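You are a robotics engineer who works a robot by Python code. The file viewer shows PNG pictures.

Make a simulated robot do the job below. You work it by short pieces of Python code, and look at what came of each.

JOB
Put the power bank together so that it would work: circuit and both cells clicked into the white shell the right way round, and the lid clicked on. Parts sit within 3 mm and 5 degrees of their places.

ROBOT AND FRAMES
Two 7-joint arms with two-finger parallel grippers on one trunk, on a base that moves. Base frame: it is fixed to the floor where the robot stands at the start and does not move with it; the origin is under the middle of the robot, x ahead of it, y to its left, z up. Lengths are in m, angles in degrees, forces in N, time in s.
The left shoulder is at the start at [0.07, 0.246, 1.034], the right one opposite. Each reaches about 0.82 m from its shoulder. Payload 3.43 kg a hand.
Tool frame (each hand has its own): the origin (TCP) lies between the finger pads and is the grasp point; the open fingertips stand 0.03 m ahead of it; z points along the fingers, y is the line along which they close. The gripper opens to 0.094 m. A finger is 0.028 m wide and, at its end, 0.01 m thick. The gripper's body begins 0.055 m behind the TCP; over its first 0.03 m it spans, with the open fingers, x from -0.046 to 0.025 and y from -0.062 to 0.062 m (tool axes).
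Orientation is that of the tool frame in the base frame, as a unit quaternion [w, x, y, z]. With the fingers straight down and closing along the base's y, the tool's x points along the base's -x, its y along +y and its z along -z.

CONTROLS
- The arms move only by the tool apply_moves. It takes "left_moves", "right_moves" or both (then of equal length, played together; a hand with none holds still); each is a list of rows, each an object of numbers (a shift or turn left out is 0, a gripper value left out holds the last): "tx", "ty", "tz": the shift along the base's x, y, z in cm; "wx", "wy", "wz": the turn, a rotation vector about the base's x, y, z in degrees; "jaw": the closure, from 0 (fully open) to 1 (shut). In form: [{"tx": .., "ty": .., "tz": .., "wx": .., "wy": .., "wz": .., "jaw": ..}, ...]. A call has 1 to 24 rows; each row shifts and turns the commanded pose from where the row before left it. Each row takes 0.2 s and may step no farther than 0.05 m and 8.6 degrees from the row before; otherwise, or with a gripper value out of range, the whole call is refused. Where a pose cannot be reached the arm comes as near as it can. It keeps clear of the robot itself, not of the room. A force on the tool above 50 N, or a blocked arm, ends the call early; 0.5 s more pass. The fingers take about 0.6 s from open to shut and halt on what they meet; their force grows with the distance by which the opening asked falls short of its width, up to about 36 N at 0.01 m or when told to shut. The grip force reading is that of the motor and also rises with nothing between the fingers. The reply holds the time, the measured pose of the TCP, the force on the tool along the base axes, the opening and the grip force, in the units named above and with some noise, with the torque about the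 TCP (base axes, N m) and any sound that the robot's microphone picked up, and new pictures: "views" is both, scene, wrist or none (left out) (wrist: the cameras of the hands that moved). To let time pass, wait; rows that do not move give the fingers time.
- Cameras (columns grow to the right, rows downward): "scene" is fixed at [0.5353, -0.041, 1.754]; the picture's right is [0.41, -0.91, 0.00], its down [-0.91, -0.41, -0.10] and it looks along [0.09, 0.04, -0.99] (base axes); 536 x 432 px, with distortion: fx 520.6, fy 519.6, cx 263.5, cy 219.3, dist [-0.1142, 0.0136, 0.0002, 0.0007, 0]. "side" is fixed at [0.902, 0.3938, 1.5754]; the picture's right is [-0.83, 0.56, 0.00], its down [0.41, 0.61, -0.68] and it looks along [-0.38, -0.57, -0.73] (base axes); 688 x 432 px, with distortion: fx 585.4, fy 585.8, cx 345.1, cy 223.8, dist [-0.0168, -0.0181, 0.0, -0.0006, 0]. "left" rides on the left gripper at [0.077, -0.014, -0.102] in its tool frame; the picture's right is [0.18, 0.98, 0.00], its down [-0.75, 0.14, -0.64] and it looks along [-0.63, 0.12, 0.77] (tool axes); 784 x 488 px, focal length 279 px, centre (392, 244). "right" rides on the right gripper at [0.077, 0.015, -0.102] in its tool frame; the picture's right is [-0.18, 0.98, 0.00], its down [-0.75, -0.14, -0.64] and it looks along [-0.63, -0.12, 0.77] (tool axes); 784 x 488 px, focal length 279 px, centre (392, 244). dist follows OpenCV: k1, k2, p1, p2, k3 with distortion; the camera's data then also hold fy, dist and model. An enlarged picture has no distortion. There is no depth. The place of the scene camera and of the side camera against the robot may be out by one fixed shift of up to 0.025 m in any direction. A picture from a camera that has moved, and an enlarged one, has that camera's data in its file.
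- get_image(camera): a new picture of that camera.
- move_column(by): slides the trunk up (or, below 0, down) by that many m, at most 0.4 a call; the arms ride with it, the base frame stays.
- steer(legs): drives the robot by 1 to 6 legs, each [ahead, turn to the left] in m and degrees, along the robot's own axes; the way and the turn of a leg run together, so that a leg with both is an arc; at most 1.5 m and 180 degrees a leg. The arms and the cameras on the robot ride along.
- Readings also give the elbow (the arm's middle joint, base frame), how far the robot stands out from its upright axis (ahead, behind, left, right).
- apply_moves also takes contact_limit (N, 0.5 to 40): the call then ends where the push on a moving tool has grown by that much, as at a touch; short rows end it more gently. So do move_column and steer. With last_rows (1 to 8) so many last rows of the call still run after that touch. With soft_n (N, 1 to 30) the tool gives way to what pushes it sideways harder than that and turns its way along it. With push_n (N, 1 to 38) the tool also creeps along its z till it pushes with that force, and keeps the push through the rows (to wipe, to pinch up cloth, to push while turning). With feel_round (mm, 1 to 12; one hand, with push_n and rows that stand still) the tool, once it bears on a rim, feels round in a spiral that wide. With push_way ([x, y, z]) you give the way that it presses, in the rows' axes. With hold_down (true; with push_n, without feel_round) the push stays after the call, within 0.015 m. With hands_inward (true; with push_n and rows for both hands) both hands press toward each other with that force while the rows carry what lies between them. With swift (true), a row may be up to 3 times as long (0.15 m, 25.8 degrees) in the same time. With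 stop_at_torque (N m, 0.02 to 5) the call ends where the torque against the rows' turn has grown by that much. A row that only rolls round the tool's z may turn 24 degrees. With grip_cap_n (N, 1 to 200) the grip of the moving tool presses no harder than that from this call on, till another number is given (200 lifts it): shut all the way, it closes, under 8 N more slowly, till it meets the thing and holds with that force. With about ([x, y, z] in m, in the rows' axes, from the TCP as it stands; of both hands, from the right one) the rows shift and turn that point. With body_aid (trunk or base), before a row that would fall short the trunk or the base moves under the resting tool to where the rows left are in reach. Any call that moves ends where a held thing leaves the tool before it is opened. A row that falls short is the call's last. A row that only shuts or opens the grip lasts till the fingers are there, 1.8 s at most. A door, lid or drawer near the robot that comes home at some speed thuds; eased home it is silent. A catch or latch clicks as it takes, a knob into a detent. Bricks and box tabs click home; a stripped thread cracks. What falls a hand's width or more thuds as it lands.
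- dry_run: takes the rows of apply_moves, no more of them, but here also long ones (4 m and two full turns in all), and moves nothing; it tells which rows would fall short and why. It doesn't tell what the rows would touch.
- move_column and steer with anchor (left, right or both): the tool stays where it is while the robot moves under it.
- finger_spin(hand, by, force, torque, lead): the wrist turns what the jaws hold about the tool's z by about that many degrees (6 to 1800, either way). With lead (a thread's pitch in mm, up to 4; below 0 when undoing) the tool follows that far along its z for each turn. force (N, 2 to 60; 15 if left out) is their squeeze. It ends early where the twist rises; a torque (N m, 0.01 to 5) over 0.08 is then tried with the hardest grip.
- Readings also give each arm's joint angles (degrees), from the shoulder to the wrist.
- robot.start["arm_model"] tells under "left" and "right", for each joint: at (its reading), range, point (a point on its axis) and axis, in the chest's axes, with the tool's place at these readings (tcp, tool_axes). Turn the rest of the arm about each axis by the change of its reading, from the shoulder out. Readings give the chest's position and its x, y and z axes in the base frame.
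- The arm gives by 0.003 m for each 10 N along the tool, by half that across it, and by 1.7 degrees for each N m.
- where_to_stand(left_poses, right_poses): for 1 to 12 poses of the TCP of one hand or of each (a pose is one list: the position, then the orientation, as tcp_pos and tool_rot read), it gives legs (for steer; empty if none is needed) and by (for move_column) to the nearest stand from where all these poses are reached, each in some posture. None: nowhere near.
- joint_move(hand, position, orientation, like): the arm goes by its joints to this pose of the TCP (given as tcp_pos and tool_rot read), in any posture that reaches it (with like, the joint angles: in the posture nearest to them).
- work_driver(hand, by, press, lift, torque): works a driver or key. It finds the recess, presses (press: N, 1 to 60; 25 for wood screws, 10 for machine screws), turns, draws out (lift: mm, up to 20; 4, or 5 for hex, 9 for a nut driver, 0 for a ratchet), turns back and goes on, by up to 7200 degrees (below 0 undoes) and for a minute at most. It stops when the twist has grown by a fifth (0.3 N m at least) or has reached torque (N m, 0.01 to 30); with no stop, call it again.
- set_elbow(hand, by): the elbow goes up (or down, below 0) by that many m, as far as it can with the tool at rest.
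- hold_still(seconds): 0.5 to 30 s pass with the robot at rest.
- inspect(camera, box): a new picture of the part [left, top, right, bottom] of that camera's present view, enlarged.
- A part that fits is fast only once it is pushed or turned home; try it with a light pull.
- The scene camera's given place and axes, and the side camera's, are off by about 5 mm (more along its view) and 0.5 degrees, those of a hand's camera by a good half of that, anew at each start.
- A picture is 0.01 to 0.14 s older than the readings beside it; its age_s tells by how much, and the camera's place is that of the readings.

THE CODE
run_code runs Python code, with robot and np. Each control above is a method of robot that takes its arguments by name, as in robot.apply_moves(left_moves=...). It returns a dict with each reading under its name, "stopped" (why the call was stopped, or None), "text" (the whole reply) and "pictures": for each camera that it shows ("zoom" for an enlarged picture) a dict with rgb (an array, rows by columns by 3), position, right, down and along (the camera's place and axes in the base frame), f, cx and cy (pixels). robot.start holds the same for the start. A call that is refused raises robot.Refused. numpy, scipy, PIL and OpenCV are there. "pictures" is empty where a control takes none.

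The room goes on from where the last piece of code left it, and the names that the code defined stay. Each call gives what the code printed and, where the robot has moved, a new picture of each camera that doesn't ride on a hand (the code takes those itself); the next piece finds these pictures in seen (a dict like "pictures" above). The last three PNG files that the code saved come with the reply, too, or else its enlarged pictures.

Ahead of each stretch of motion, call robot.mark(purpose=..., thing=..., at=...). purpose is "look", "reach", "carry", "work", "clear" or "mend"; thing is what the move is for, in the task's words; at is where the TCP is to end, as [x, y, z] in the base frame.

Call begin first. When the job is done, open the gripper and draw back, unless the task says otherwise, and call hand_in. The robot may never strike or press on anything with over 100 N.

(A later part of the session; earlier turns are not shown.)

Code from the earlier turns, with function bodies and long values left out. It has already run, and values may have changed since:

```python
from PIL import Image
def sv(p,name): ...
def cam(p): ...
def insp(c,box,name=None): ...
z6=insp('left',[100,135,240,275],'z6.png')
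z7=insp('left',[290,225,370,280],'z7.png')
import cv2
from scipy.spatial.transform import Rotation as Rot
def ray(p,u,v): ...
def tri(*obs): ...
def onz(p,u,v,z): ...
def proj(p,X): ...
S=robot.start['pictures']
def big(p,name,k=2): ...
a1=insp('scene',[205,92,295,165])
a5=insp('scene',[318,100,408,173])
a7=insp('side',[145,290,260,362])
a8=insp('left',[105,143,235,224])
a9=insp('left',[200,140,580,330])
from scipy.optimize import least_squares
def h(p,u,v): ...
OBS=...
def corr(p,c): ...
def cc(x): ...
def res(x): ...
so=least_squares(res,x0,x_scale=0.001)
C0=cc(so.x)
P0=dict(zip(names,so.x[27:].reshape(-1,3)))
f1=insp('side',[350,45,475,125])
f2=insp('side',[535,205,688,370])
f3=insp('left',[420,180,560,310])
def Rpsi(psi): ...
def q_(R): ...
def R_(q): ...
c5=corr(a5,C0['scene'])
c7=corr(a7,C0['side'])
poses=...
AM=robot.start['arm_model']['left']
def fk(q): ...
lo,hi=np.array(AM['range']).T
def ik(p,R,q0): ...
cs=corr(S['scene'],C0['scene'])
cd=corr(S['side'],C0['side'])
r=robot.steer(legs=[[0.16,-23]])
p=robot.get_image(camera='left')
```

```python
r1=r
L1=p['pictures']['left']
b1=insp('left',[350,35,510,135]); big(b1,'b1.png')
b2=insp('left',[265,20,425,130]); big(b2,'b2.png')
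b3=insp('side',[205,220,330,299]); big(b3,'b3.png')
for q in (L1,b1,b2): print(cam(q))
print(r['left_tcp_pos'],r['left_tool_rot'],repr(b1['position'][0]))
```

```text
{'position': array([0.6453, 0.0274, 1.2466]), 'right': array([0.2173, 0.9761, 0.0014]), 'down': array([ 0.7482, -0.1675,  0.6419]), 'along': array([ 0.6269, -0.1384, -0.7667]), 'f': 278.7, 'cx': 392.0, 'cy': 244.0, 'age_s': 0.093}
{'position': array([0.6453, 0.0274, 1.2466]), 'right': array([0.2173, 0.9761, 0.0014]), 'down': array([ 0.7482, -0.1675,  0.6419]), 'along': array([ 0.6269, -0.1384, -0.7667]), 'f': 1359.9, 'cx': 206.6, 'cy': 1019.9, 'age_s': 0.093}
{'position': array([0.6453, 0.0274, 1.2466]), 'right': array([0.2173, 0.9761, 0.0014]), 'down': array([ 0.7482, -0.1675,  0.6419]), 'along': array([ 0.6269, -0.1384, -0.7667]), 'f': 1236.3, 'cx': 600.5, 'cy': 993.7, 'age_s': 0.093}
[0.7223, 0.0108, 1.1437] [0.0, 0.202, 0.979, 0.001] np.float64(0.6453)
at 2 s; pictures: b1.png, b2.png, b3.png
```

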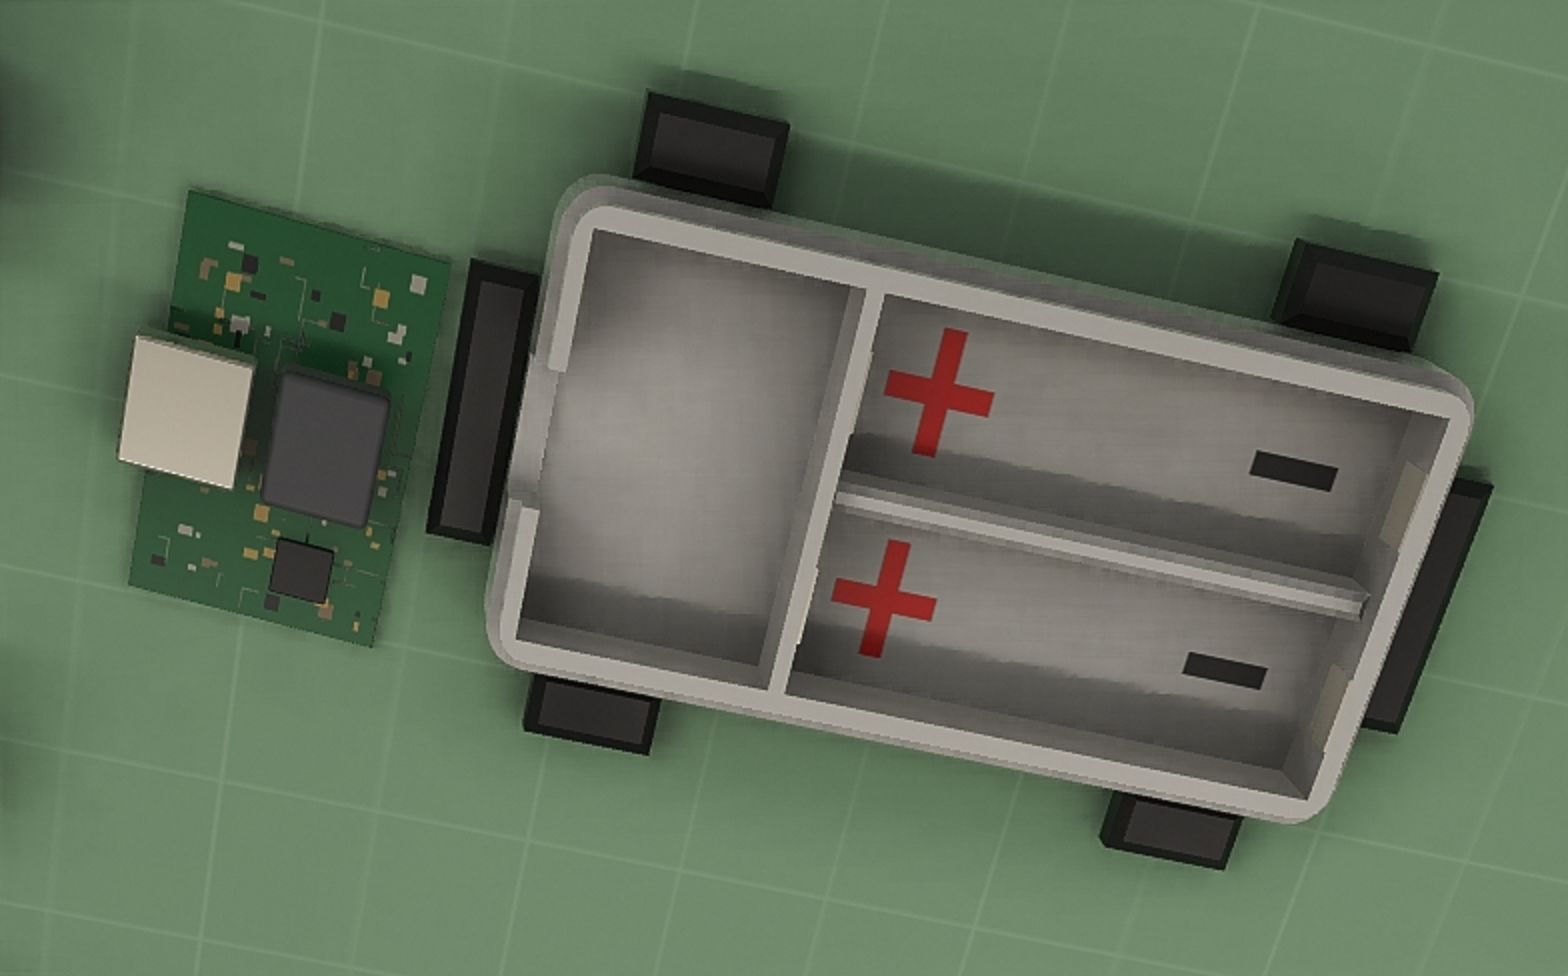

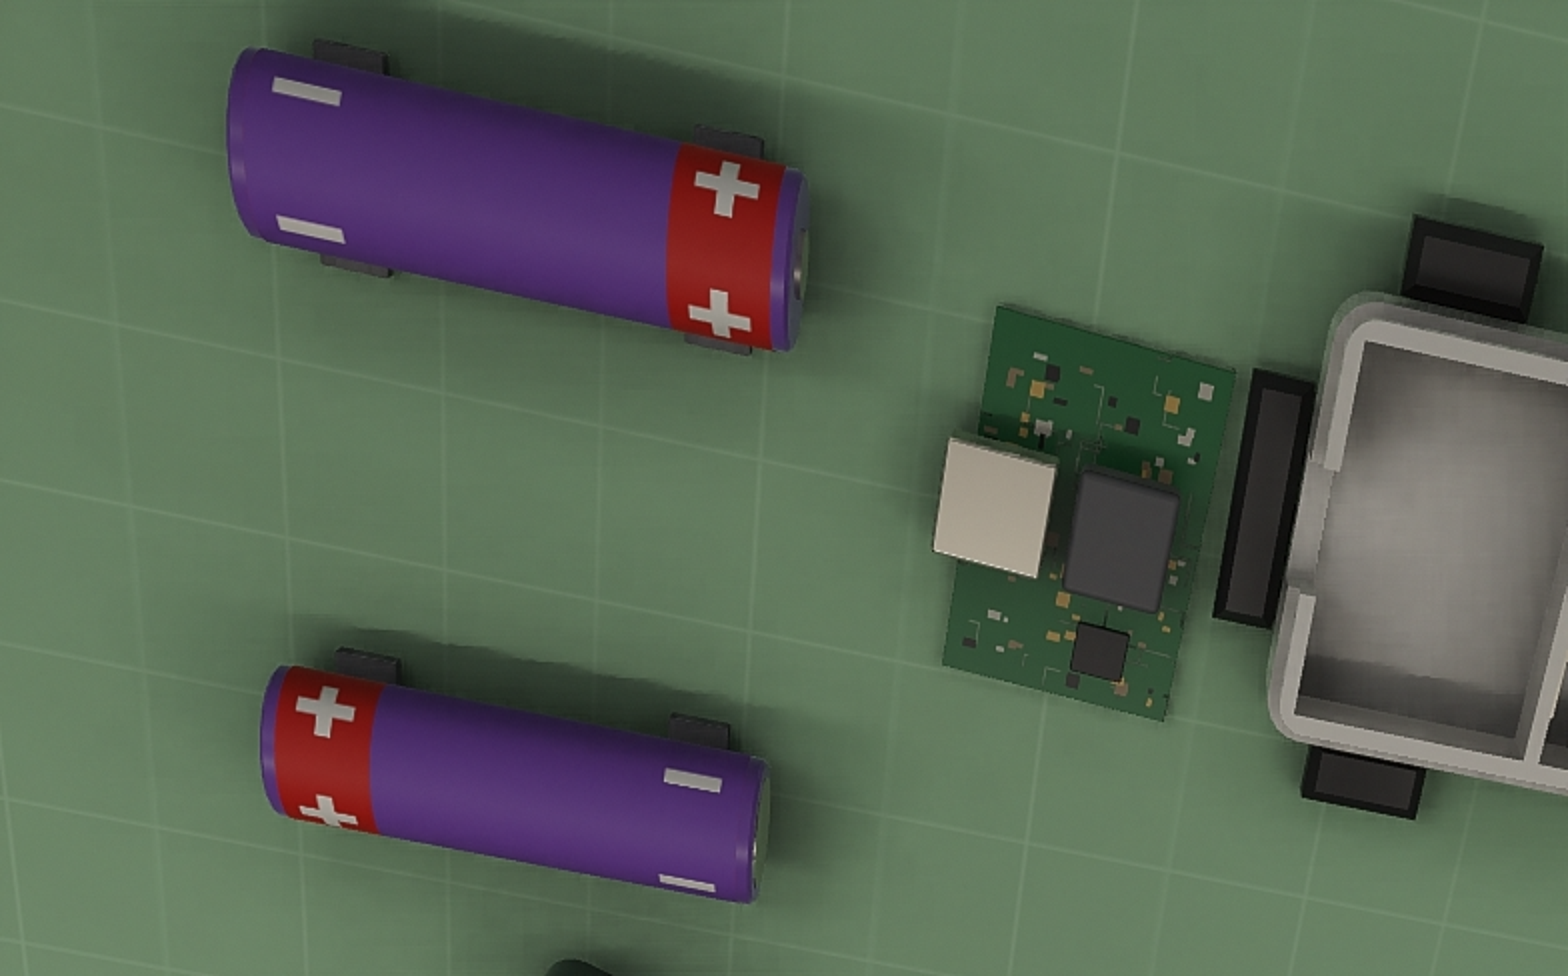

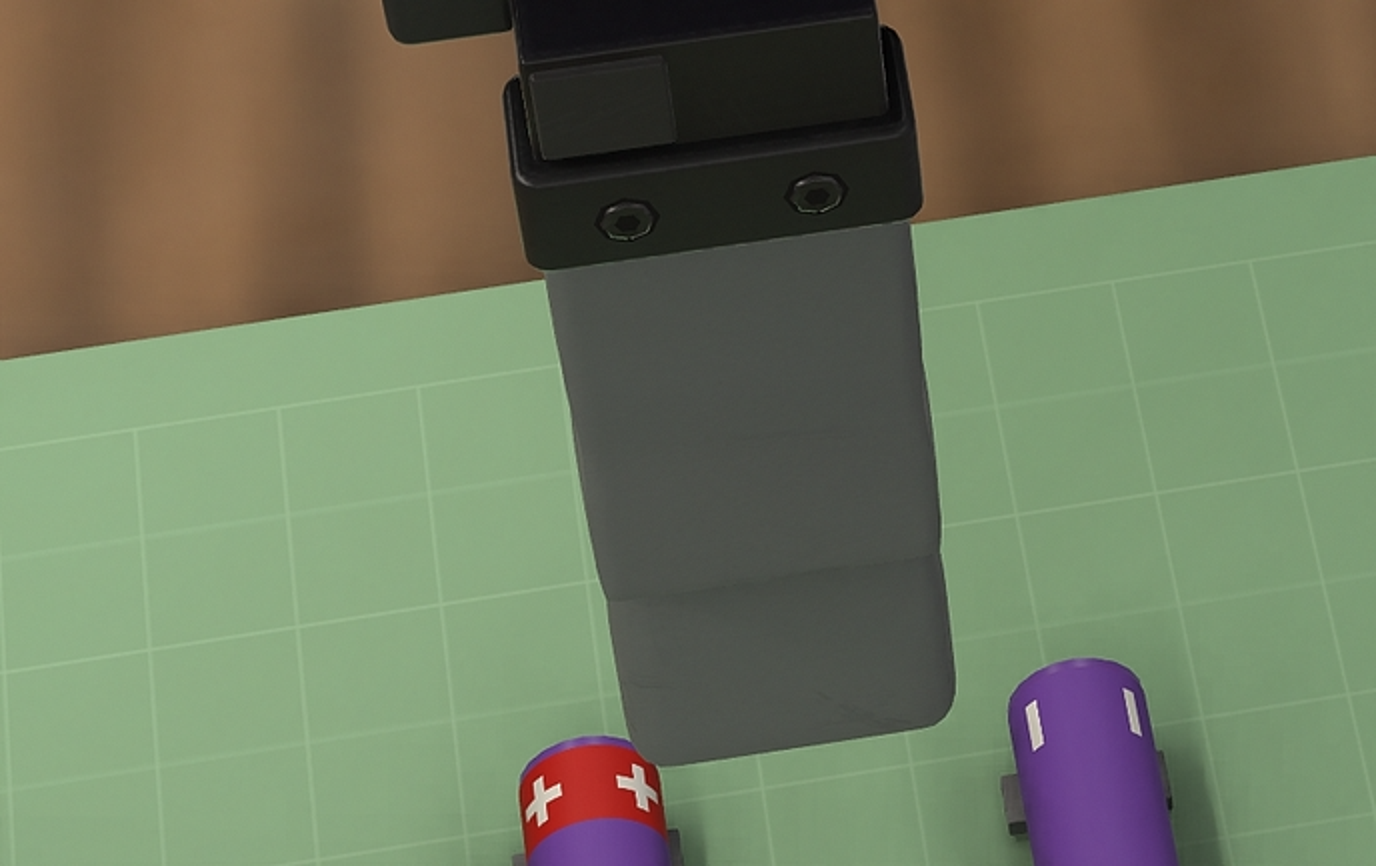

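```python
def psi_of(r):
    M=R_(r['left_tool_rot']).as_matrix();return np.degrees(np.arctan2(-M[1,0],-M[0,0]))
def show(r):
    M=R_(r['left_tool_rot']).as_matrix()
    print('t',r['time'],'pos',r['left_tcp_pos'],'psi %.2f'%psi_of(r),'tilt',np.round(np.degrees(M[:2,2]),2),'F',r['left_force'],'T',r['left_wrist_torque'],'gap',r['left_finger_gap'],'grip',r['left_grip_force'],'stopped',r['stopped'])
    print('  q',r['left_joint angles'],'chest',r['chest position'])
    for l in r['text'].split('\n'):
        if not l.startswith(('time','left_tcp','left_tool','left_force:','left_wrist','left_fing','left_grip','left_joint','left_elbow','right_','trunk t','robot x','stands','chest')): print('  >',l)
def jaw(g): return float(np.clip(1-g/0.094,0,1))
def ease(n):
    t=np.arange(n+1)/n;return 0.35*t+0.65*(3*t**2-2*t**3)
def torows(W,J=None):
    W=np.array(W);rows=[]
    for i in range(1,len(W)):
        d=W[i]-W[i-1];row=dict(tx=float(d[0]*100),ty=float(d[1]*100),tz=float(d[2]*100),wz=float(d[3]))
        if J is not None and J[i] is not None: row['jaw']=float(J[i])
        rows.append(row)
    return rows
def line(d,n,g0=None,g1=None):
    s=ease(n);return torows(np.outer(s,d),None if g0 is None else [jaw(g0+(g1-g0)*k) for k in s])
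LOG=[]
def go(rows,**k):
    global r,CMD
    r=robot.apply_moves(left_moves=rows,**k)
    CMD=CMD+np.array([sum(x.get(a,0) for x in rows)*f for a,f in(('tx',.01),('ty',.01),('tz',.01),('wz',1))])
    LOG.append((CMD.copy(),r));show(r);print('  CMD',CMD);return r
CMD=np.r_[r['left_tcp_pos'],psi_of(r)]
rows=line(np.array([0.7027,-0.0018,0.935,64.4])-CMD,14,0.094,0.024)
print(robot.dry_run(left_moves=rows)['text'])
robot.mark(purpose='reach',thing='circuit',at=[0.703,-0.002,0.908])
go(rows);r2=r
L2=robot.get_image(camera='left')['pictures']['left'];big(L2,'l.png')
c1=insp('left',[290,85,500,255]);big(c1,'c1.png')
c2=insp('side',[245,300,360,392]);big(c2,'c2.png')
```

```text
every row is in reach
t 5.8 pos [0.7024, -0.0018, 0.9354] psi 64.42 tilt [-0.32  0.07] F [-0.3, -0.3, -0.3] T [-0.02, 0.01, 0.03] gap 0.0235 grip 0.0 stopped None
  q [159.2, -4.7, -2.5, 104.5, 24.1, -64.8, 100.8] chest [0.1574, -0.0323, 1.0334]
  > left joints allow a turn about the tool's z of: [340.0, -60.0]
  CMD [ 0.7027 -0.0018  0.935  64.4   ]
at 6 s; pictures: scene, side, l.png, c1.png, c2.png
```

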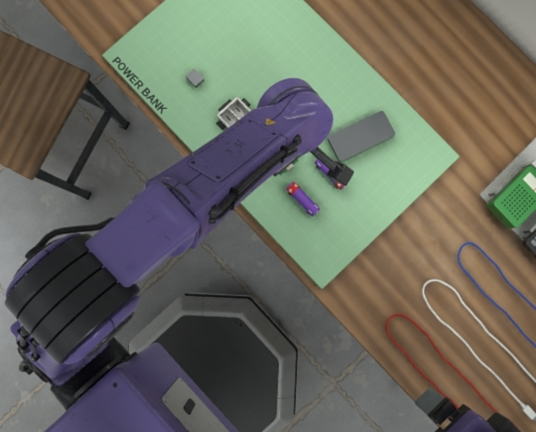

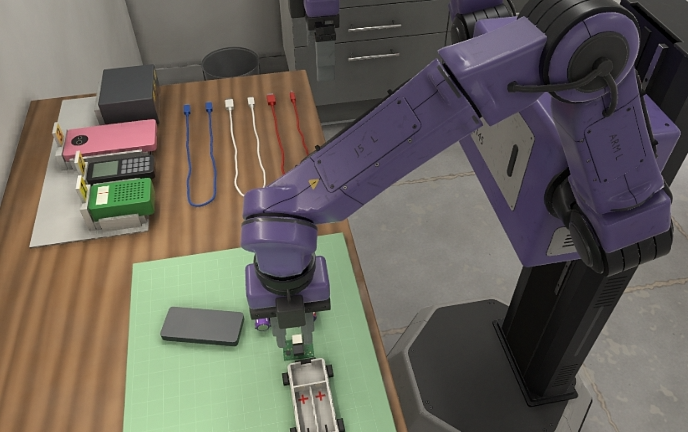

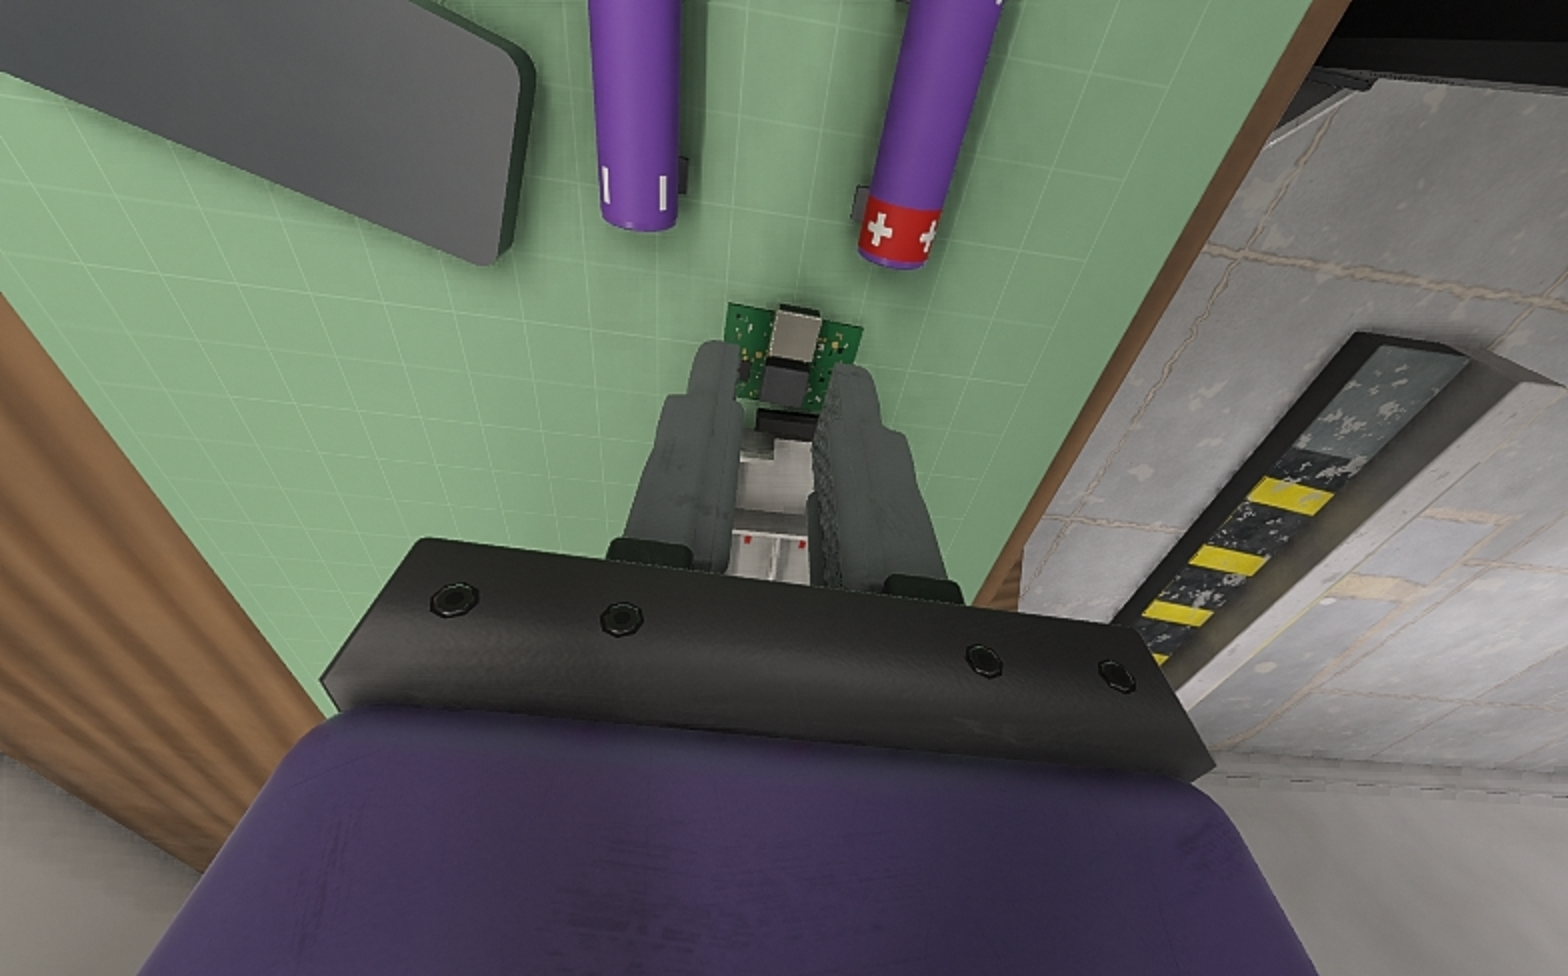

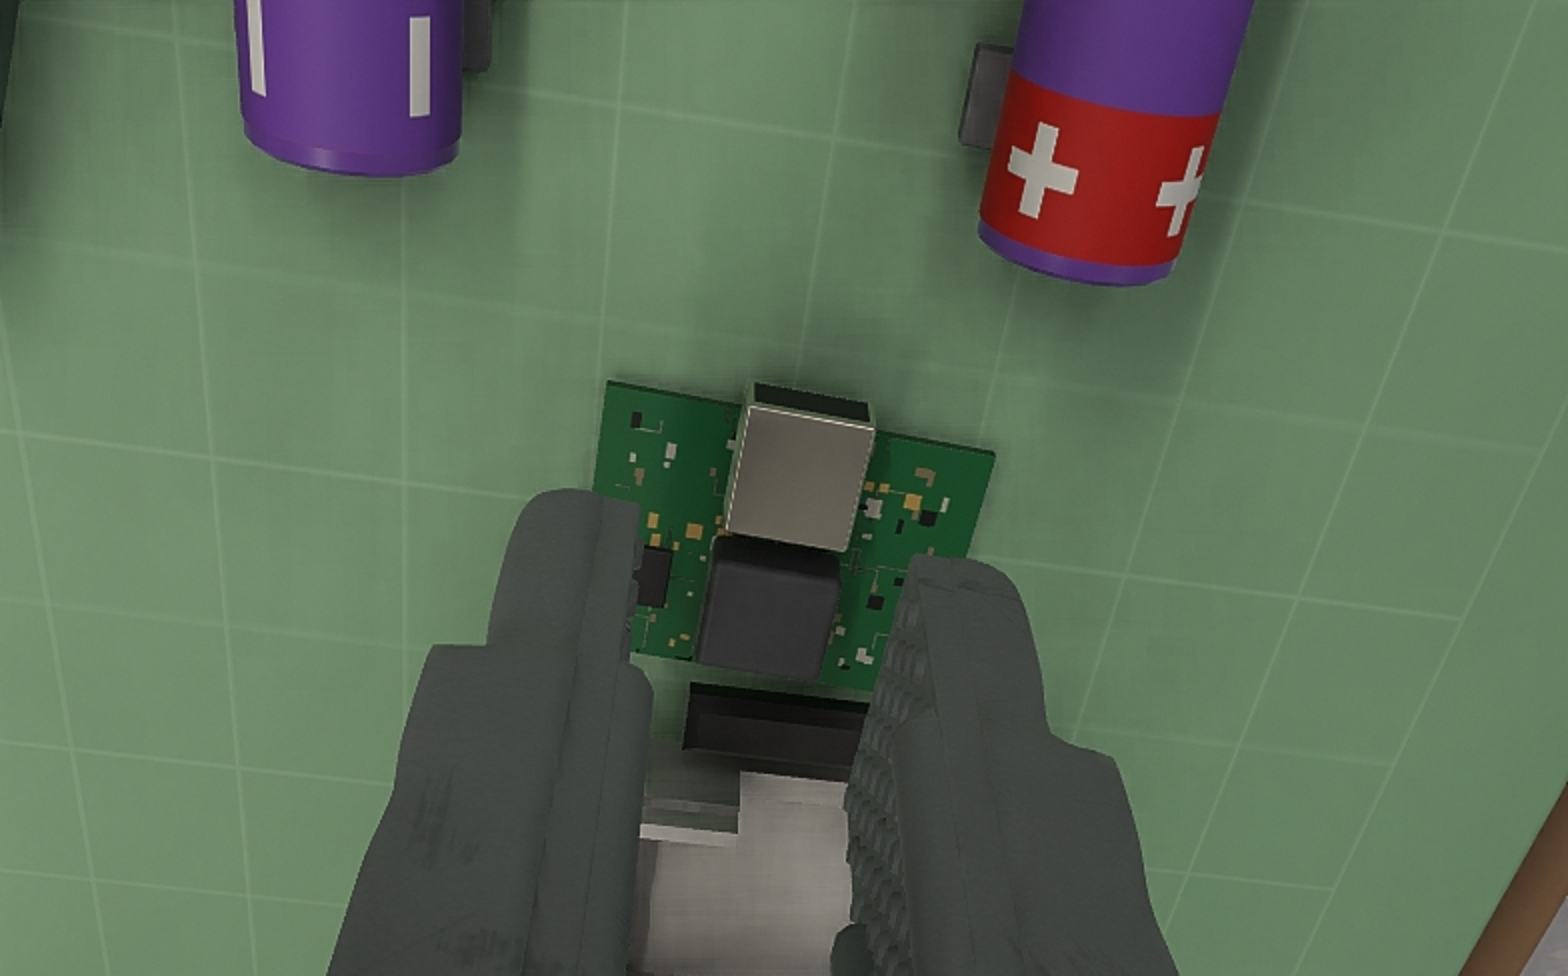

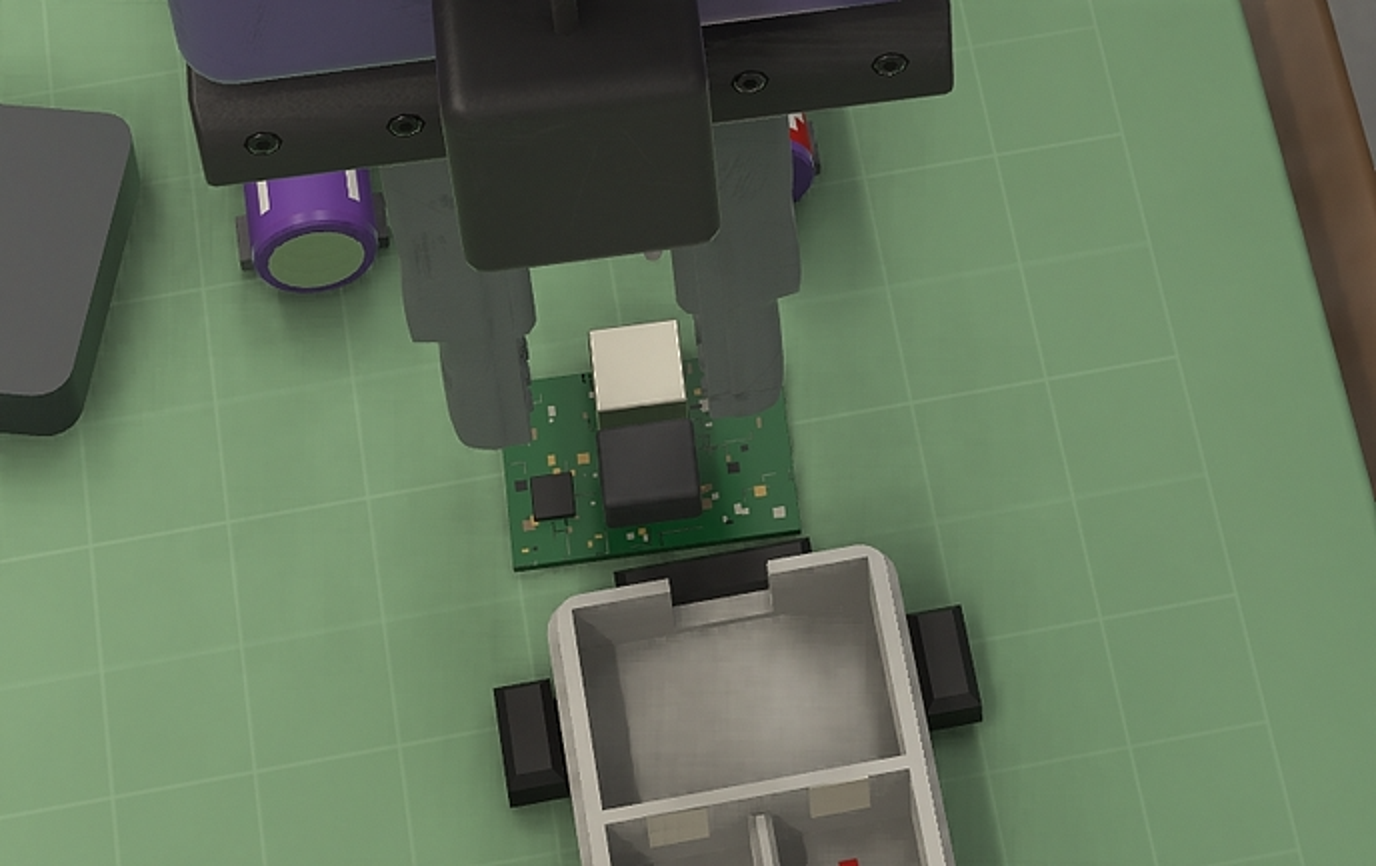

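```python
def camM(p): return np.c_[p['right'],p['down'],p['along']]
prs=[(robot.start,S['left']),(r1,L1),(r2,L2)]
HE_R=Rot.from_matrix([R_(a['left_tool_rot']).as_matrix().T@camM(b) for a,b in prs]).mean().as_matrix()
HE_t=np.mean([(camM(b)@HE_R.T).T@(b['position']-a['left_tcp_pos']) for a,b in prs],0)
print(HE_R,HE_t)
ST={}
def stop(k,rr,L):
    R=Rot.from_matrix(camM(L)@HE_R.T).as_matrix();ST[k]=(R,L['position']-R@HE_t,rr['left_finger_gap'])
def tag(k,left=(),side=(),scene=()):
    for ps,i in((left,'left'),(side,'side'),(scene,'scene')):
        for p in ps: p['id']=i;p['st']=k
stop(0,robot.start,S['left']);stop(1,r1,L1);stop(2,r2,L2)
tag(0,[a8,a9,z6,z7,S['left'],f3],[f2]);tag(1,[L1,b1,b2],[b3]);tag(2,[L2,c1],[c2])
def add(p,D=None,**k):
    for n,uv in k.items(): (OBS if D is None else D).setdefault(n,[]).append(h(p,*uv))
OBS['S8']=[h(a1,386,83)]
add(b1,B1=(372,647),B2=(129,584),B3=(189,191),B4=(448,262),P1=(232,489),P2=(118,459),P3=(137,337),P4=(253,367),S1=(517,640),S2=(594,229),S3=(769,688),S4=(867,290),S5=(785,692),S6=(885,294),S7=(1450,419),S8=(1308,799),plf=(884,599),pln=(939,393))
add(b2,Apn=(727,189),Apf=(720,314),Amn=(307,91),Amf=(311,229),Bpn=(325,712),Bmn=(693,780),Bmf=(687,883))
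add(c1,B2=(607,386),B3=(995,457),P1=(725,531),P2=(748,404),P3=(874,428),P4=(845,551),Apf=(1042,171),Bmn=(420,66))
add(L1,M2=(1444,85))
TOB={}
add(a9,TOB,s0=(113,757),s1=(458,797),s2=(1206,883),s3=(1480,914),fm=(410,178))
add(f3,TOB,fp=(715,97))
add(c1,TOB,fm=(639,504),fp=(913,556))
add(c2,TOB,t0=(262,143),t1=(405,126),t2=(750,82),t3=(890,65),gm=(529,442),gp=(711,420))
add(f2,TOB,t0=(747,128),t2=(1068,373),t3=(1170,452),gm=(602,418))
def tpt(n,g,gap):
    sx,y1,y2,sz,fx,fy=g
    if n[0] in 'st': return np.array([sx if n[0]=='s' else -sx,[-y1,-y2,y2,y1][int(n[1])],sz])
    return np.array([fx if n[0]=='f' else -fx,(gap/2+fy)*(1 if n[1]=='p' else -1),0.03])
def rv(v): return Rot.from_rotvec(v).as_matrix()
class Cal:
    def __init__(s,x,names,keys):
        s.x=x;s.C=cc(x);s.g=x[27:33];s.T={}
        for i,k in enumerate(keys):
            e=x[33+6*i:39+6*i];s.T[k]=(rv(e[3:])@ST[k][0],ST[k][1]+e[:3])
        s.P=dict(zip(names,x[33+6*len(keys):].reshape(-1,3)))
        s.heR=rv(s.C['left'][3:])@HE_R;s.het=HE_t+s.C['left'][:3];s.m={}
    def pose(s,p):
        key=(p['id'],p.get('st') if p['id']=='left' else 0)
        if key not in s.m:
            if p['id']=='left':
                R,t=s.T.get(p['st'],ST[p['st']][:2]);s.m[key]=(R@s.heR,t+R@s.het)
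            else:
                c=s.C[p['id']];s.m[key]=(rv(c[3:])@camM(p),p['position']+c[:3])
        return s.m[key]
    def cam(s,p,tool=False):
        R,t=(s.heR,s.het) if tool else s.pose(p)
        q=dict(p);q.update(position=t,right=R[:,0],down=R[:,1],along=R[:,2]);return q
def nrm(p,u,v):
    d=np.linalg.solve(camM(p),ray(p,u,v)[1]);return d[:2]/d[2]
def bundle():
    names=list(OBS);keys=list(ST)
    ob=[(n,p,nrm(p,u,v)) for n in names for p,u,v in OBS[n]];tb=[(n,p,nrm(p,u,v)) for n in TOB for p,u,v in TOB[n]]
    def res(x,pr=False):
        K=Cal(x,names,keys);r=[x[:3]/0.015]
        for i in range(4):
            s=1 if i<2 else .6
            r+=[x[3+6*i:6+6*i]/(.004*s),x[6+6*i:9+6*i]/(np.radians(.35)*s)]
        for i,k in enumerate(keys): r+=[x[33+6*i:36+6*i]/(.0004),x[36+6*i:39+6*i]/np.radians(.12)]
        for n,p,xy in ob:
            R,t=K.pose(p);w=R.T@(K.P[n]-t);r.append((w[:2]/w[2]-xy)*p['f']/0.6)
            if pr and np.abs(r[-1]).max()>2: print('  out',n,p['id'],p.get('st'),r[-1])
        for n,p,xy in tb:
            R,t=K.pose(p);Rt,tt=K.T[p['st']];w=R.T@(Rt@tpt(n,K.g,ST[p['st']][2])+tt-t);r.append((w[:2]/w[2]-xy)*w[2]/0.00025)
            if pr and np.abs(r[-1]).max()>2: print('  out',n,p['id'],p.get('st'),r[-1])
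        for g in (['B1','B2','B3','B4'],['S%d'%i for i in range(1,9)],['M1','M2','M3'],['Apn','Bpn','Amn','Bmn']):
            z=np.array([K.P[n][2] for n in g]);r.append((z-z.mean())/.0002)
        return np.concatenate(r)
    x0=np.r_[so.x[:27],[.02,.038,.021,-.05,.013,0],np.zeros(6*len(keys)),np.concatenate([P0.get(n,tri(*OBS[n])[0]) for n in names])]
    s=least_squares(res,x0,x_scale=0.001,loss='soft_l1',f_scale=2,max_nfev=25);res(s.x,True)
    K=Cal(s.x,names,keys);print('cost',s.cost,len(s.fun),'g',K.g,'he',K.C['left']);print(s.x[33:33+6*len(keys)].reshape(-1,6));return K
K=bundle()
def shellframe(K):
    P=K.P;ax=P['S7']+P['S8']-P['S1']-P['S2'];ax[2]=0;ax/=np.linalg.norm(ax)
    return (P['S7']+P['S8']+P['S1']+P['S2'])/4,np.c_[ax,[-ax[1],ax[0],0],[0,0,1]]
org,RS=shellframe(K);print(org,np.degrees(np.arctan2(RS[1,0],RS[0,0])))
Rt,tt=K.T[2]
for n,X in K.P.items(): print(n,X,np.round(1000*RS.T@(X-org),1),'tool',np.round(1000*Rt.T@(X-tt),1))
```

```text
[[ 0.1847 -0.7535 -0.631 ]
 [ 0.9828  0.1421  0.118 ]
 [ 0.0008 -0.6419  0.7668]] [ 0.0774 -0.0147 -0.1017]
  out B2 left 2 [-2.1033 -0.3278]
  out Apf left 1 [0.2203 2.808 ]
  out Bmn side None [ 2.1267 -0.3511]
  out Bmn left 2 [-5.6758 -1.2505]
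  out S4 scene None [-1.9011 -2.3289]
  out M2 right None [0.234  2.7919]
  out s0 left 0 [ 2.317  -0.0962]
  out s2 left 0 [-11.7636  -2.2306]
  out s3 left 0 [-13.2106  -2.3969]
  out fm left 0 [-2.885  2.113]
  out fp left 0 [4.0841 0.3414]
  out t2 side 0 [2.9206 2.3865]
  out t3 side 2 [ 1.415 -2.653]
  out t3 side 0 [5.4885 3.4081]
  out gm side 2 [3.3958 0.8816]
  out gm side 0 [-2.0819 -3.1001]
  out gp side 2 [-2.4159  0.3009]
cost 223.92956849025342 348 g [ 0.0198  0.0405  0.0219 -0.0572  0.015   0.0003] he [ 0.0007  0.0021  0.0028  0.0011 -0.0004  0.    ]
[[ 0.0018  0.0001  0.0009  0.0019 -0.0004  0.0023]
 [ 0.0009 -0.0028  0.0012 -0.001  -0.0003  0.0019]
 [ 0.0024 -0.0033 -0.0006 -0.0003 -0.      0.    ]]
[0.7277 0.0753 0.8889] 67.16244388126901
B1 [0.7276 0.0033 0.8752] [-66.4 -27.9 -13.8] tool [-17.  -17.5  58.6]
B2 [ 0.7143 -0.0242  0.8753] [-96.9 -26.4 -13.6] tool [ 13.5 -17.4  58.5]
B3 [ 0.6774 -0.0064  0.8752] [-94.8  14.6 -13.7] tool [13.3 23.6 58.8]
B4 [0.6904 0.021  0.8751] [-64.5  13.2 -13.8] tool [-17.   23.7  58.8]
P1 [ 0.7061 -0.0086  0.8813] [-85.7 -12.7  -7.6] tool [ 3.  -3.2 52.5]
P2 [ 0.7002 -0.0209  0.8812] [-99.3 -12.1  -7.7] tool [16.6 -3.2 52.6]
P3 [ 0.6889 -0.0154  0.8813] [-98.7   0.5  -7.6] tool [16.6  9.4 52.6]
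P4 [ 0.6946 -0.0032  0.8813] [-85.2  -0.   -7.6] tool [ 3.1  9.5 52.6]
Apn [ 0.6583 -0.0329  0.8893] [-126.6   21.9    0.4] tool [45.5 29.5 44.8]
Apf [ 0.67   -0.0376  0.8904] [-126.4    9.4    1.5] tool [44.7 16.9 43.6]
Amn [ 0.6395 -0.0767  0.8893] [-174.3   22.2    0.4] tool [93.2 27.5 44.9]
Amf [ 0.6515 -0.0819  0.8897] [-174.4    9.2    0.8] tool [92.7 14.4 44.4]
Bpn [ 0.6998 -0.1029  0.8893] [-175.   -43.5    0.4] tool [ 90.7 -38.2  44.4]
Bpf [ 0.7117 -0.1076  0.8901] [-174.8  -56.3    1.2] tool [ 89.9 -50.9  43.6]
Bmn [ 0.7179 -0.0585  0.8895] [-127.1  -42.9    0.6] tool [ 42.9 -35.3  44.2]
Bmf [ 0.7302 -0.0638  0.8899] [-127.2  -56.3    1. ] tool [ 42.3 -48.7  43.7]
Aend [ 0.6677 -0.0274  0.8829] [-118.    15.4   -6. ] tool [36.5 23.3 51.1]
Bend [ 0.7278 -0.0534  0.8831] [-118.5  -50.    -5.8] tool [ 34.  -42.1  50.6]
S1 [0.7275 0.0212 0.8889] [-49.9 -20.9  -0. ] tool [-33.2  -9.6  44.8]
S2 [0.689  0.0373 0.8889] [-50.   20.9   0. ] tool [-31.1  32.1  45. ]
S3 [0.7393 0.0497 0.8889] [-19.  -20.7  -0.1] tool [-64.   -7.9  44.8]
S4 [0.7011 0.0658 0.8888] [-19.1  20.8  -0.1] tool [-62.   33.5  45.1]
S5 [0.7402 0.0517 0.8889] [-16.9 -20.7  -0. ] tool [-66.2  -7.8  44.8]
S6 [0.7019 0.0679 0.8889] [-16.9  20.9  -0. ] tool [-64.2  33.7  45. ]
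S7 [0.7278 0.1294 0.8889] [49.9 20.9 -0. ] tool [-130.9   36.9   44.9]
Nf [0.7146 0.0262 0.8882] [-50.3  -7.   -0.7] tool [-32.1   4.2  45.6]
Nn [0.7017 0.0316 0.8884] [-50.3   7.   -0.5] tool [-31.4  18.2  45.5]
plf [0.7357 0.0659 0.876 ] [ -5.5 -11.1 -12.9] tool [-77.1   2.3  57.7]
pln [0.7152 0.0746 0.876 ] [ -5.5  11.2 -12.9] tool [-76.   24.5  57.9]
K1 [0.7873 0.2057 0.8846] [143.3  -4.3  -4.3] tool [-225.4   16.2   48.9]
K2 [0.7774 0.1819 0.8846] [117.5  -4.4  -4.3] tool [-199.6   14.9   49. ]
K3 [0.759  0.1893 0.8846] [117.3  15.4  -4.3] tool [-198.4   34.7   49.1]
K4 [0.7688 0.2131 0.8848] [142.9  15.5  -4.1] tool [-224.1   36.1   48.9]
M1 [ 0.5321 -0.1455  0.8732] [-279.4   94.6  -15.7] tool [201.6  94.6  61.5]
M2 [0.7487 0.3697 0.873 ] [279.5  94.9 -15.9] tool [-356.6  121.8   60.9]
M3 [ 0.8364 -0.2754  0.8732] [-281.  -236.3  -15.7] tool [ 187.3 -236.    59.6]
S8 [0.7663 0.1132 0.8889] [ 49.9 -20.9   0. ] tool [-132.9   -4.8   44.7]
at 6 s; pictures: none, as the robot has not moved
```

```python
TOBall=dict(TOB);TOB={k:v for k,v in TOB.items() if k[0] in 'fg'}
OBS['Bmn']=[o for o in OBS['Bmn'] if o[0] is not c1];OBS['Apf']=[o for o in OBS['Apf'] if o[0] is not c1]
K=bundle()
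org,RS=shellframe(K);print(org,np.degrees(np.arctan2(RS[1,0],RS[0,0])))
Rt,tt=K.T[2]
for n,X in K.P.items():
    if n[0] in 'BPS' and len(n)==2: print(n,X,np.round(1000*RS.T@(X-org),1),'tool',np.round(1000*Rt.T@(X-tt),1))
for n in('fm','fp'):
    for p_,u,v in TOB[n]: print(n,onz(K.cam(p_,True),u,v,0.03))
for n in('fm','fp'):
    o=[]
    for p_,u,v in TOB[n]:
        q=K.cam(p_,True);q['position']=q['position']-np.array([0,ST[p_['st']][2]/2*(1 if n=='fp' else -1),0]);o.append((q,u,v))
    print(n,tri(*o))
def overlay(p,segs,name,k=2):
    im=np.array(Image.fromarray(p['rgb']).resize((p['rgb'].shape[1]*k,p['rgb'].shape[0]*k),Image.BICUBIC))
    for pts,col in segs:
        uv=(proj(p,np.array(pts))*k-0.5)*16
        cv2.polylines(im,[np.round(uv).astype(np.int32)],False,col,1,cv2.LINE_AA,4)
    Image.fromarray(im).save(name)
def rect(x0,x1,y0,y1,z): return np.array([[x0,y0,z],[x1,y0,z],[x1,y1,z],[x0,y1,z],[x0,y0,z]])
def fingers(R,t,gap):
    return [(rect(-.014,.014,s*gap/2,s*(gap/2+.01),z)@R.T+t,(255,255,0)) for s in(1,-1) for z in(.03,.02)]
overlay(K.cam(c1),fingers(Rt,tt,ST[2][2]),'o1.png');overlay(K.cam(c2),fingers(Rt,tt,ST[2][2]),'o2.png');overlay(K.cam(b3),fingers(*K.T[1],ST[1][2]),'o3.png')
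```

```text
cost 45.18660268716675 322 g [ 0.0769 -0.0086  0.0158 -0.0452  0.0131  0.0008] he [ 0.0002  0.0009 -0.0011 -0.0015  0.001  -0.0083]
[[-0.0001  0.0003  0.0002  0.0018 -0.0002  0.0011]
 [-0.0003 -0.0001 -0.0007 -0.0008  0.0011  0.0003]
 [ 0.0004 -0.0002  0.0003 -0.0001 -0.0001 -0.0007]]
[0.7253 0.0783 0.8931] 67.49278175647069
B1 [0.7257 0.0067 0.8792] [-66.  -27.7 -13.8] tool [-17.4 -17.3  55.4]
B2 [ 0.7127 -0.0207  0.8793] [-96.3 -26.2 -13.8] tool [ 13.  -17.4  55.3]
B3 [ 0.6758 -0.0031  0.8793] [-94.2  14.6 -13.8] tool [13.1 23.4 55.6]
B4 [0.6886 0.0241 0.8792] [-64.1  13.2 -13.8] tool [-17.   23.6  55.6]
P1 [ 0.7044 -0.0052  0.8854] [-85.1 -12.6  -7.6] tool [ 2.6 -3.2 49.3]
P2 [ 0.6986 -0.0175  0.8853] [-98.7 -12.   -7.8] tool [16.2 -3.4 49.5]
P3 [ 0.6873 -0.0121  0.8854] [-98.    0.6  -7.7] tool [16.2  9.2 49.4]
P4 [0.6929 0.0001 0.8855] [-84.6   0.   -7.6] tool [ 2.8  9.4 49.3]
S1 [0.7255 0.0246 0.893 ] [-49.6 -20.7  -0.1] tool [-33.3  -9.3  41.6]
S2 [0.6871 0.0403 0.8931] [-49.7  20.7  -0. ] tool [-31.   32.   41.8]
S3 [0.7371 0.0529 0.893 ] [-18.9 -20.6  -0.1] tool [-63.9  -7.5  41.6]
S4 [0.6989 0.0686 0.893 ] [-19.   20.7  -0.1] tool [-61.6  33.7  41.8]
S5 [0.7379 0.0549 0.8931] [-16.8 -20.6  -0. ] tool [-66.1  -7.4  41.5]
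S6 [0.6998 0.0707 0.8931] [-16.8  20.7  -0. ] tool [-63.8  33.8  41.8]
S7 [0.7252 0.132  0.8932] [49.6 20.7  0.1] tool [-130.1   37.5   41.5]
S8 [0.7635 0.1163 0.8931] [ 49.7 -20.7  -0. ] tool [-132.5   -3.9   41.4]
fm [ 0.0133 -0.0478  0.03  ]
fm [ 0.0132 -0.0126  0.03  ]
fp [0.0132 0.0478 0.03  ]
fp [0.013  0.0127 0.03  ]
fm (array([ 0.0131, -0.0008,  0.0302]), [0.1, 0.1])
fp (array([0.0129, 0.001 , 0.0304]), [0.1, 0.1])
at 6 s; pictures: o1.png, o2.png, o3.png
```

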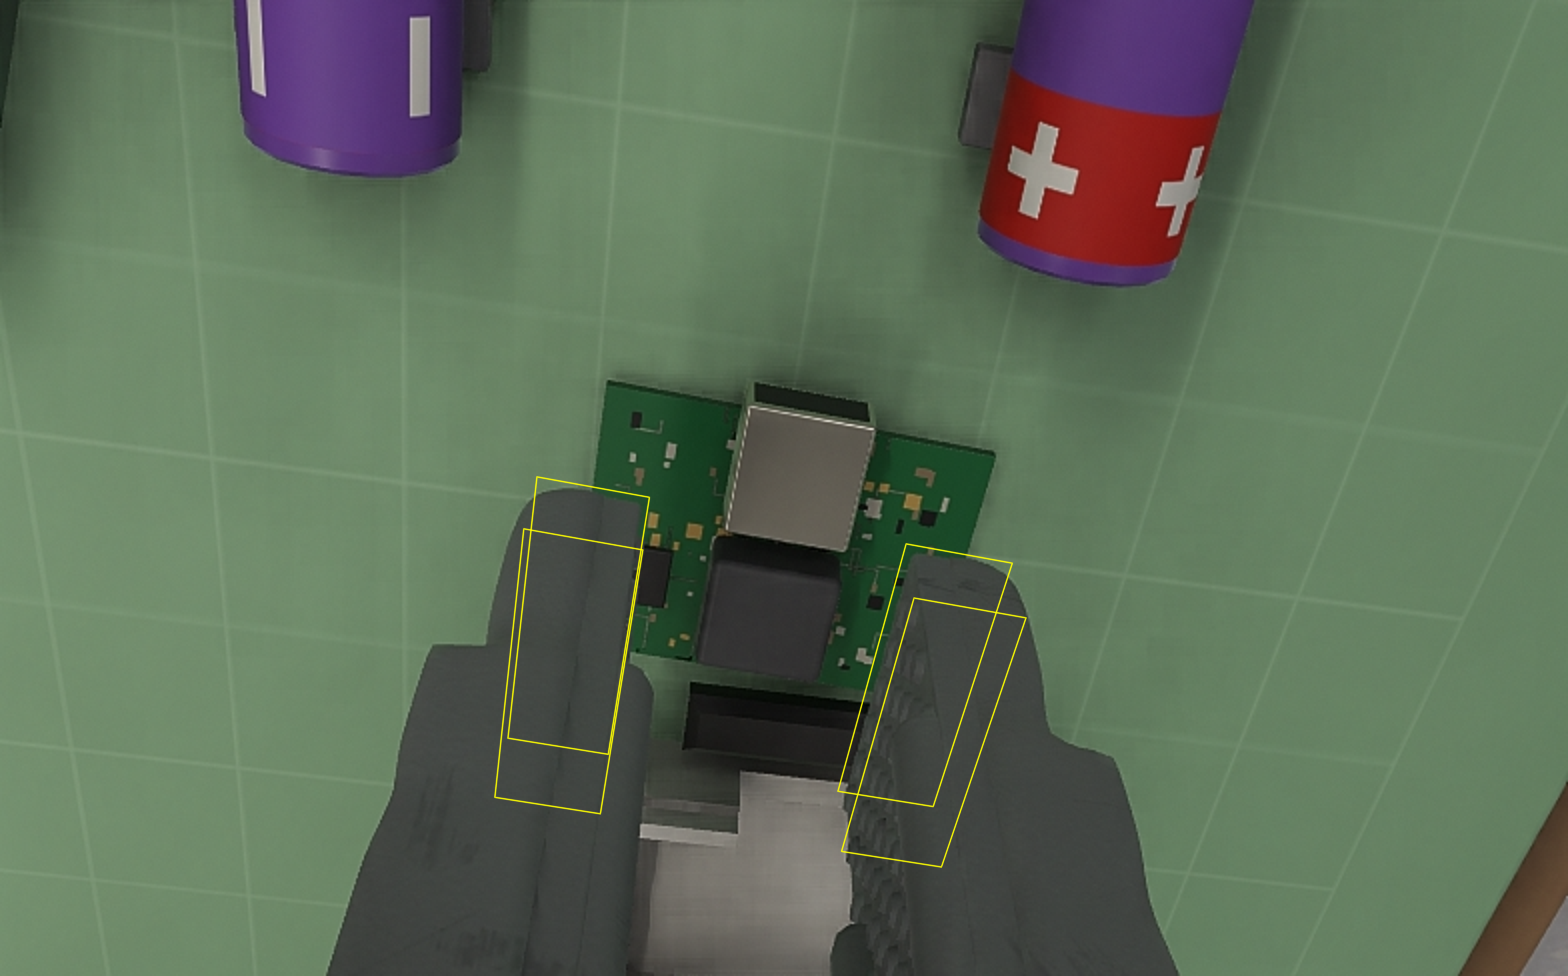

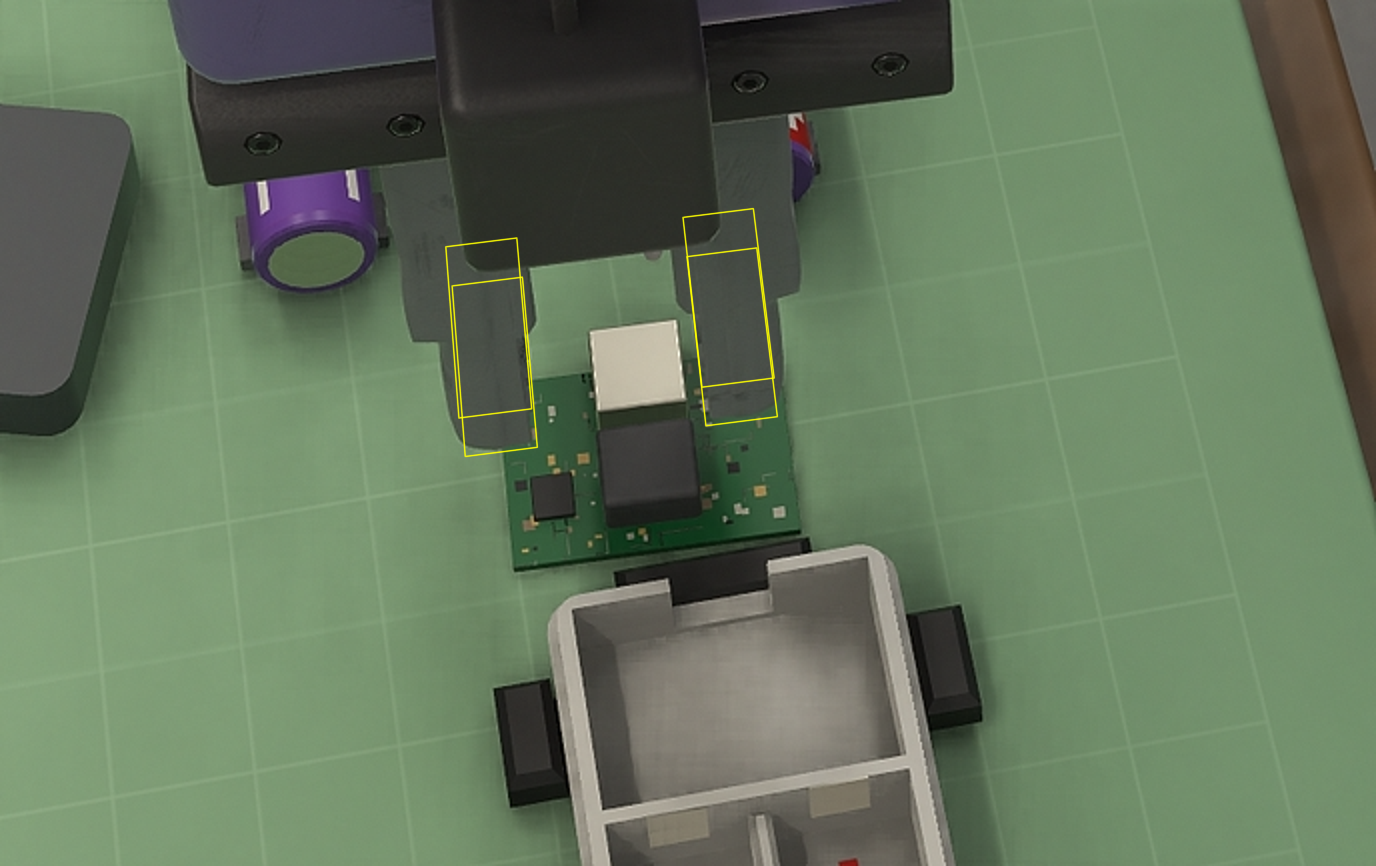

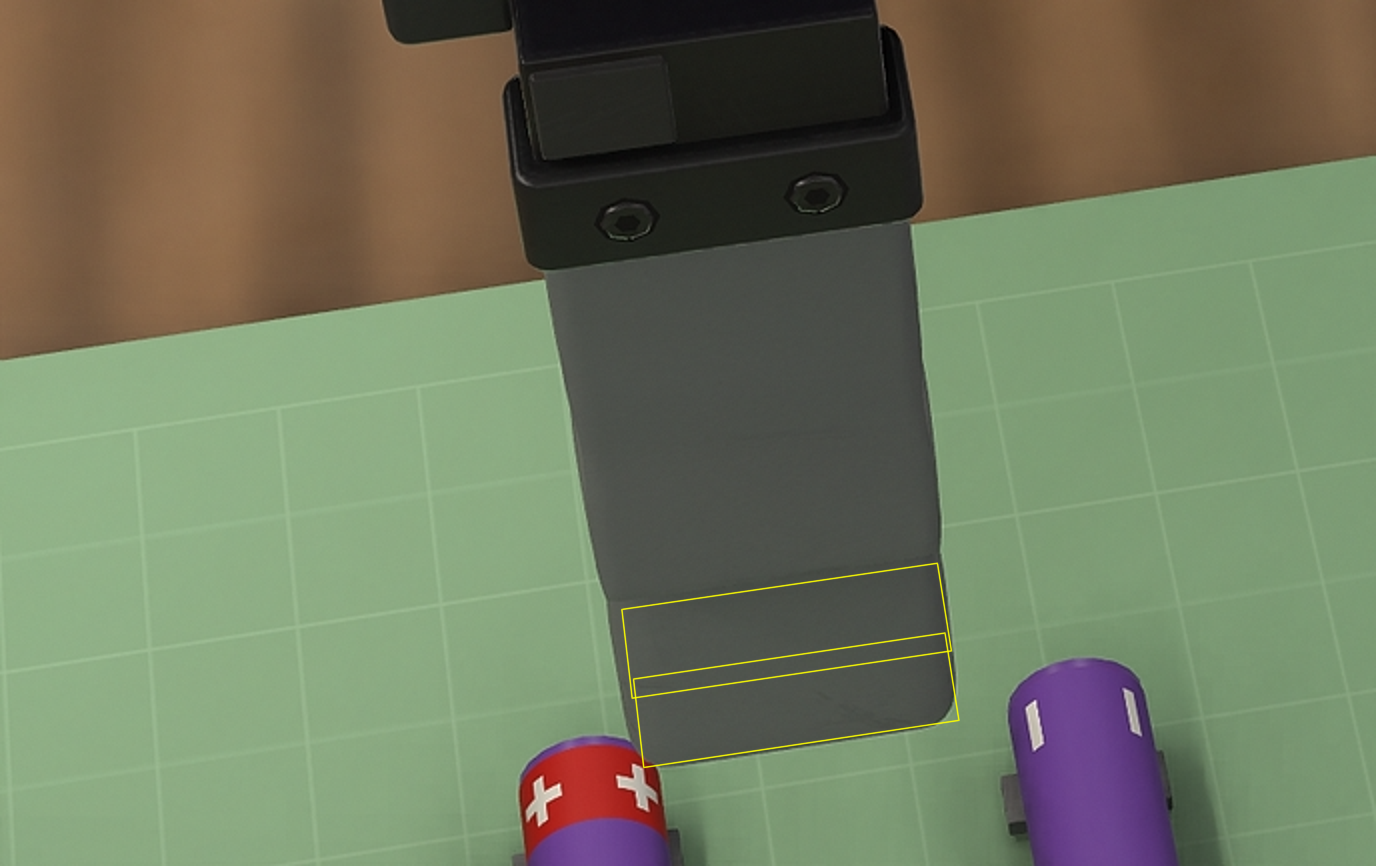

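```python
bc=np.mean([K.P['B%d'%i] for i in (1,2,3,4)],0)
d=np.r_[bc+[0,0,0.0323]-tt,0.25];print(d)
W=np.outer([0,.45,.85,1,1],[d[0],d[1],0,d[3]])+np.outer([0,.2,.52,.83,1],[0,0,d[2],0])
rows=torows(W,[None,jaw(.0225),jaw(.021),jaw(.02),jaw(.02)])+[dict(jaw=1.0)]
robot.mark(purpose='reach',thing='circuit',at=[float(v) for v in bc+[0,0,0.0323]])
go(rows);r3=r
def snap(k,lbox=[330,130,462,212],sbox=[245,320,360,392]):
    L=robot.get_image(camera='left')['pictures']['left'];stop(k,r,L)
    a=insp('left',lbox);b=insp('side',sbox);tag(k,[L,a],[b]);big(a,'h.png');big(b,'s.png');return L,a,b
L3,d1,d2=snap(3,[330,145,462,227])
```

```text
[-0.0022  0.0033 -0.0232  0.25  ]
t 7.5 pos [0.7006, 0.0003, 0.9113] psi 64.84 tilt [-0.22  0.13] F [0.0, 0.1, 0.4] T [0.01, 0.0, 0.04] gap 0.0129 grip 36.0 stopped None
  q [157.2, -4.9, -2.7, 106.3, 23.3, -60.2, 99.2] chest [0.1568, -0.0311, 1.0337]
  > left joints allow a turn about the tool's z of: [340.0, -60.0]
  CMD [ 0.7005  0.0015  0.9118 64.65  ]
at 8 s; pictures: scene, side, h.png, s.png
```

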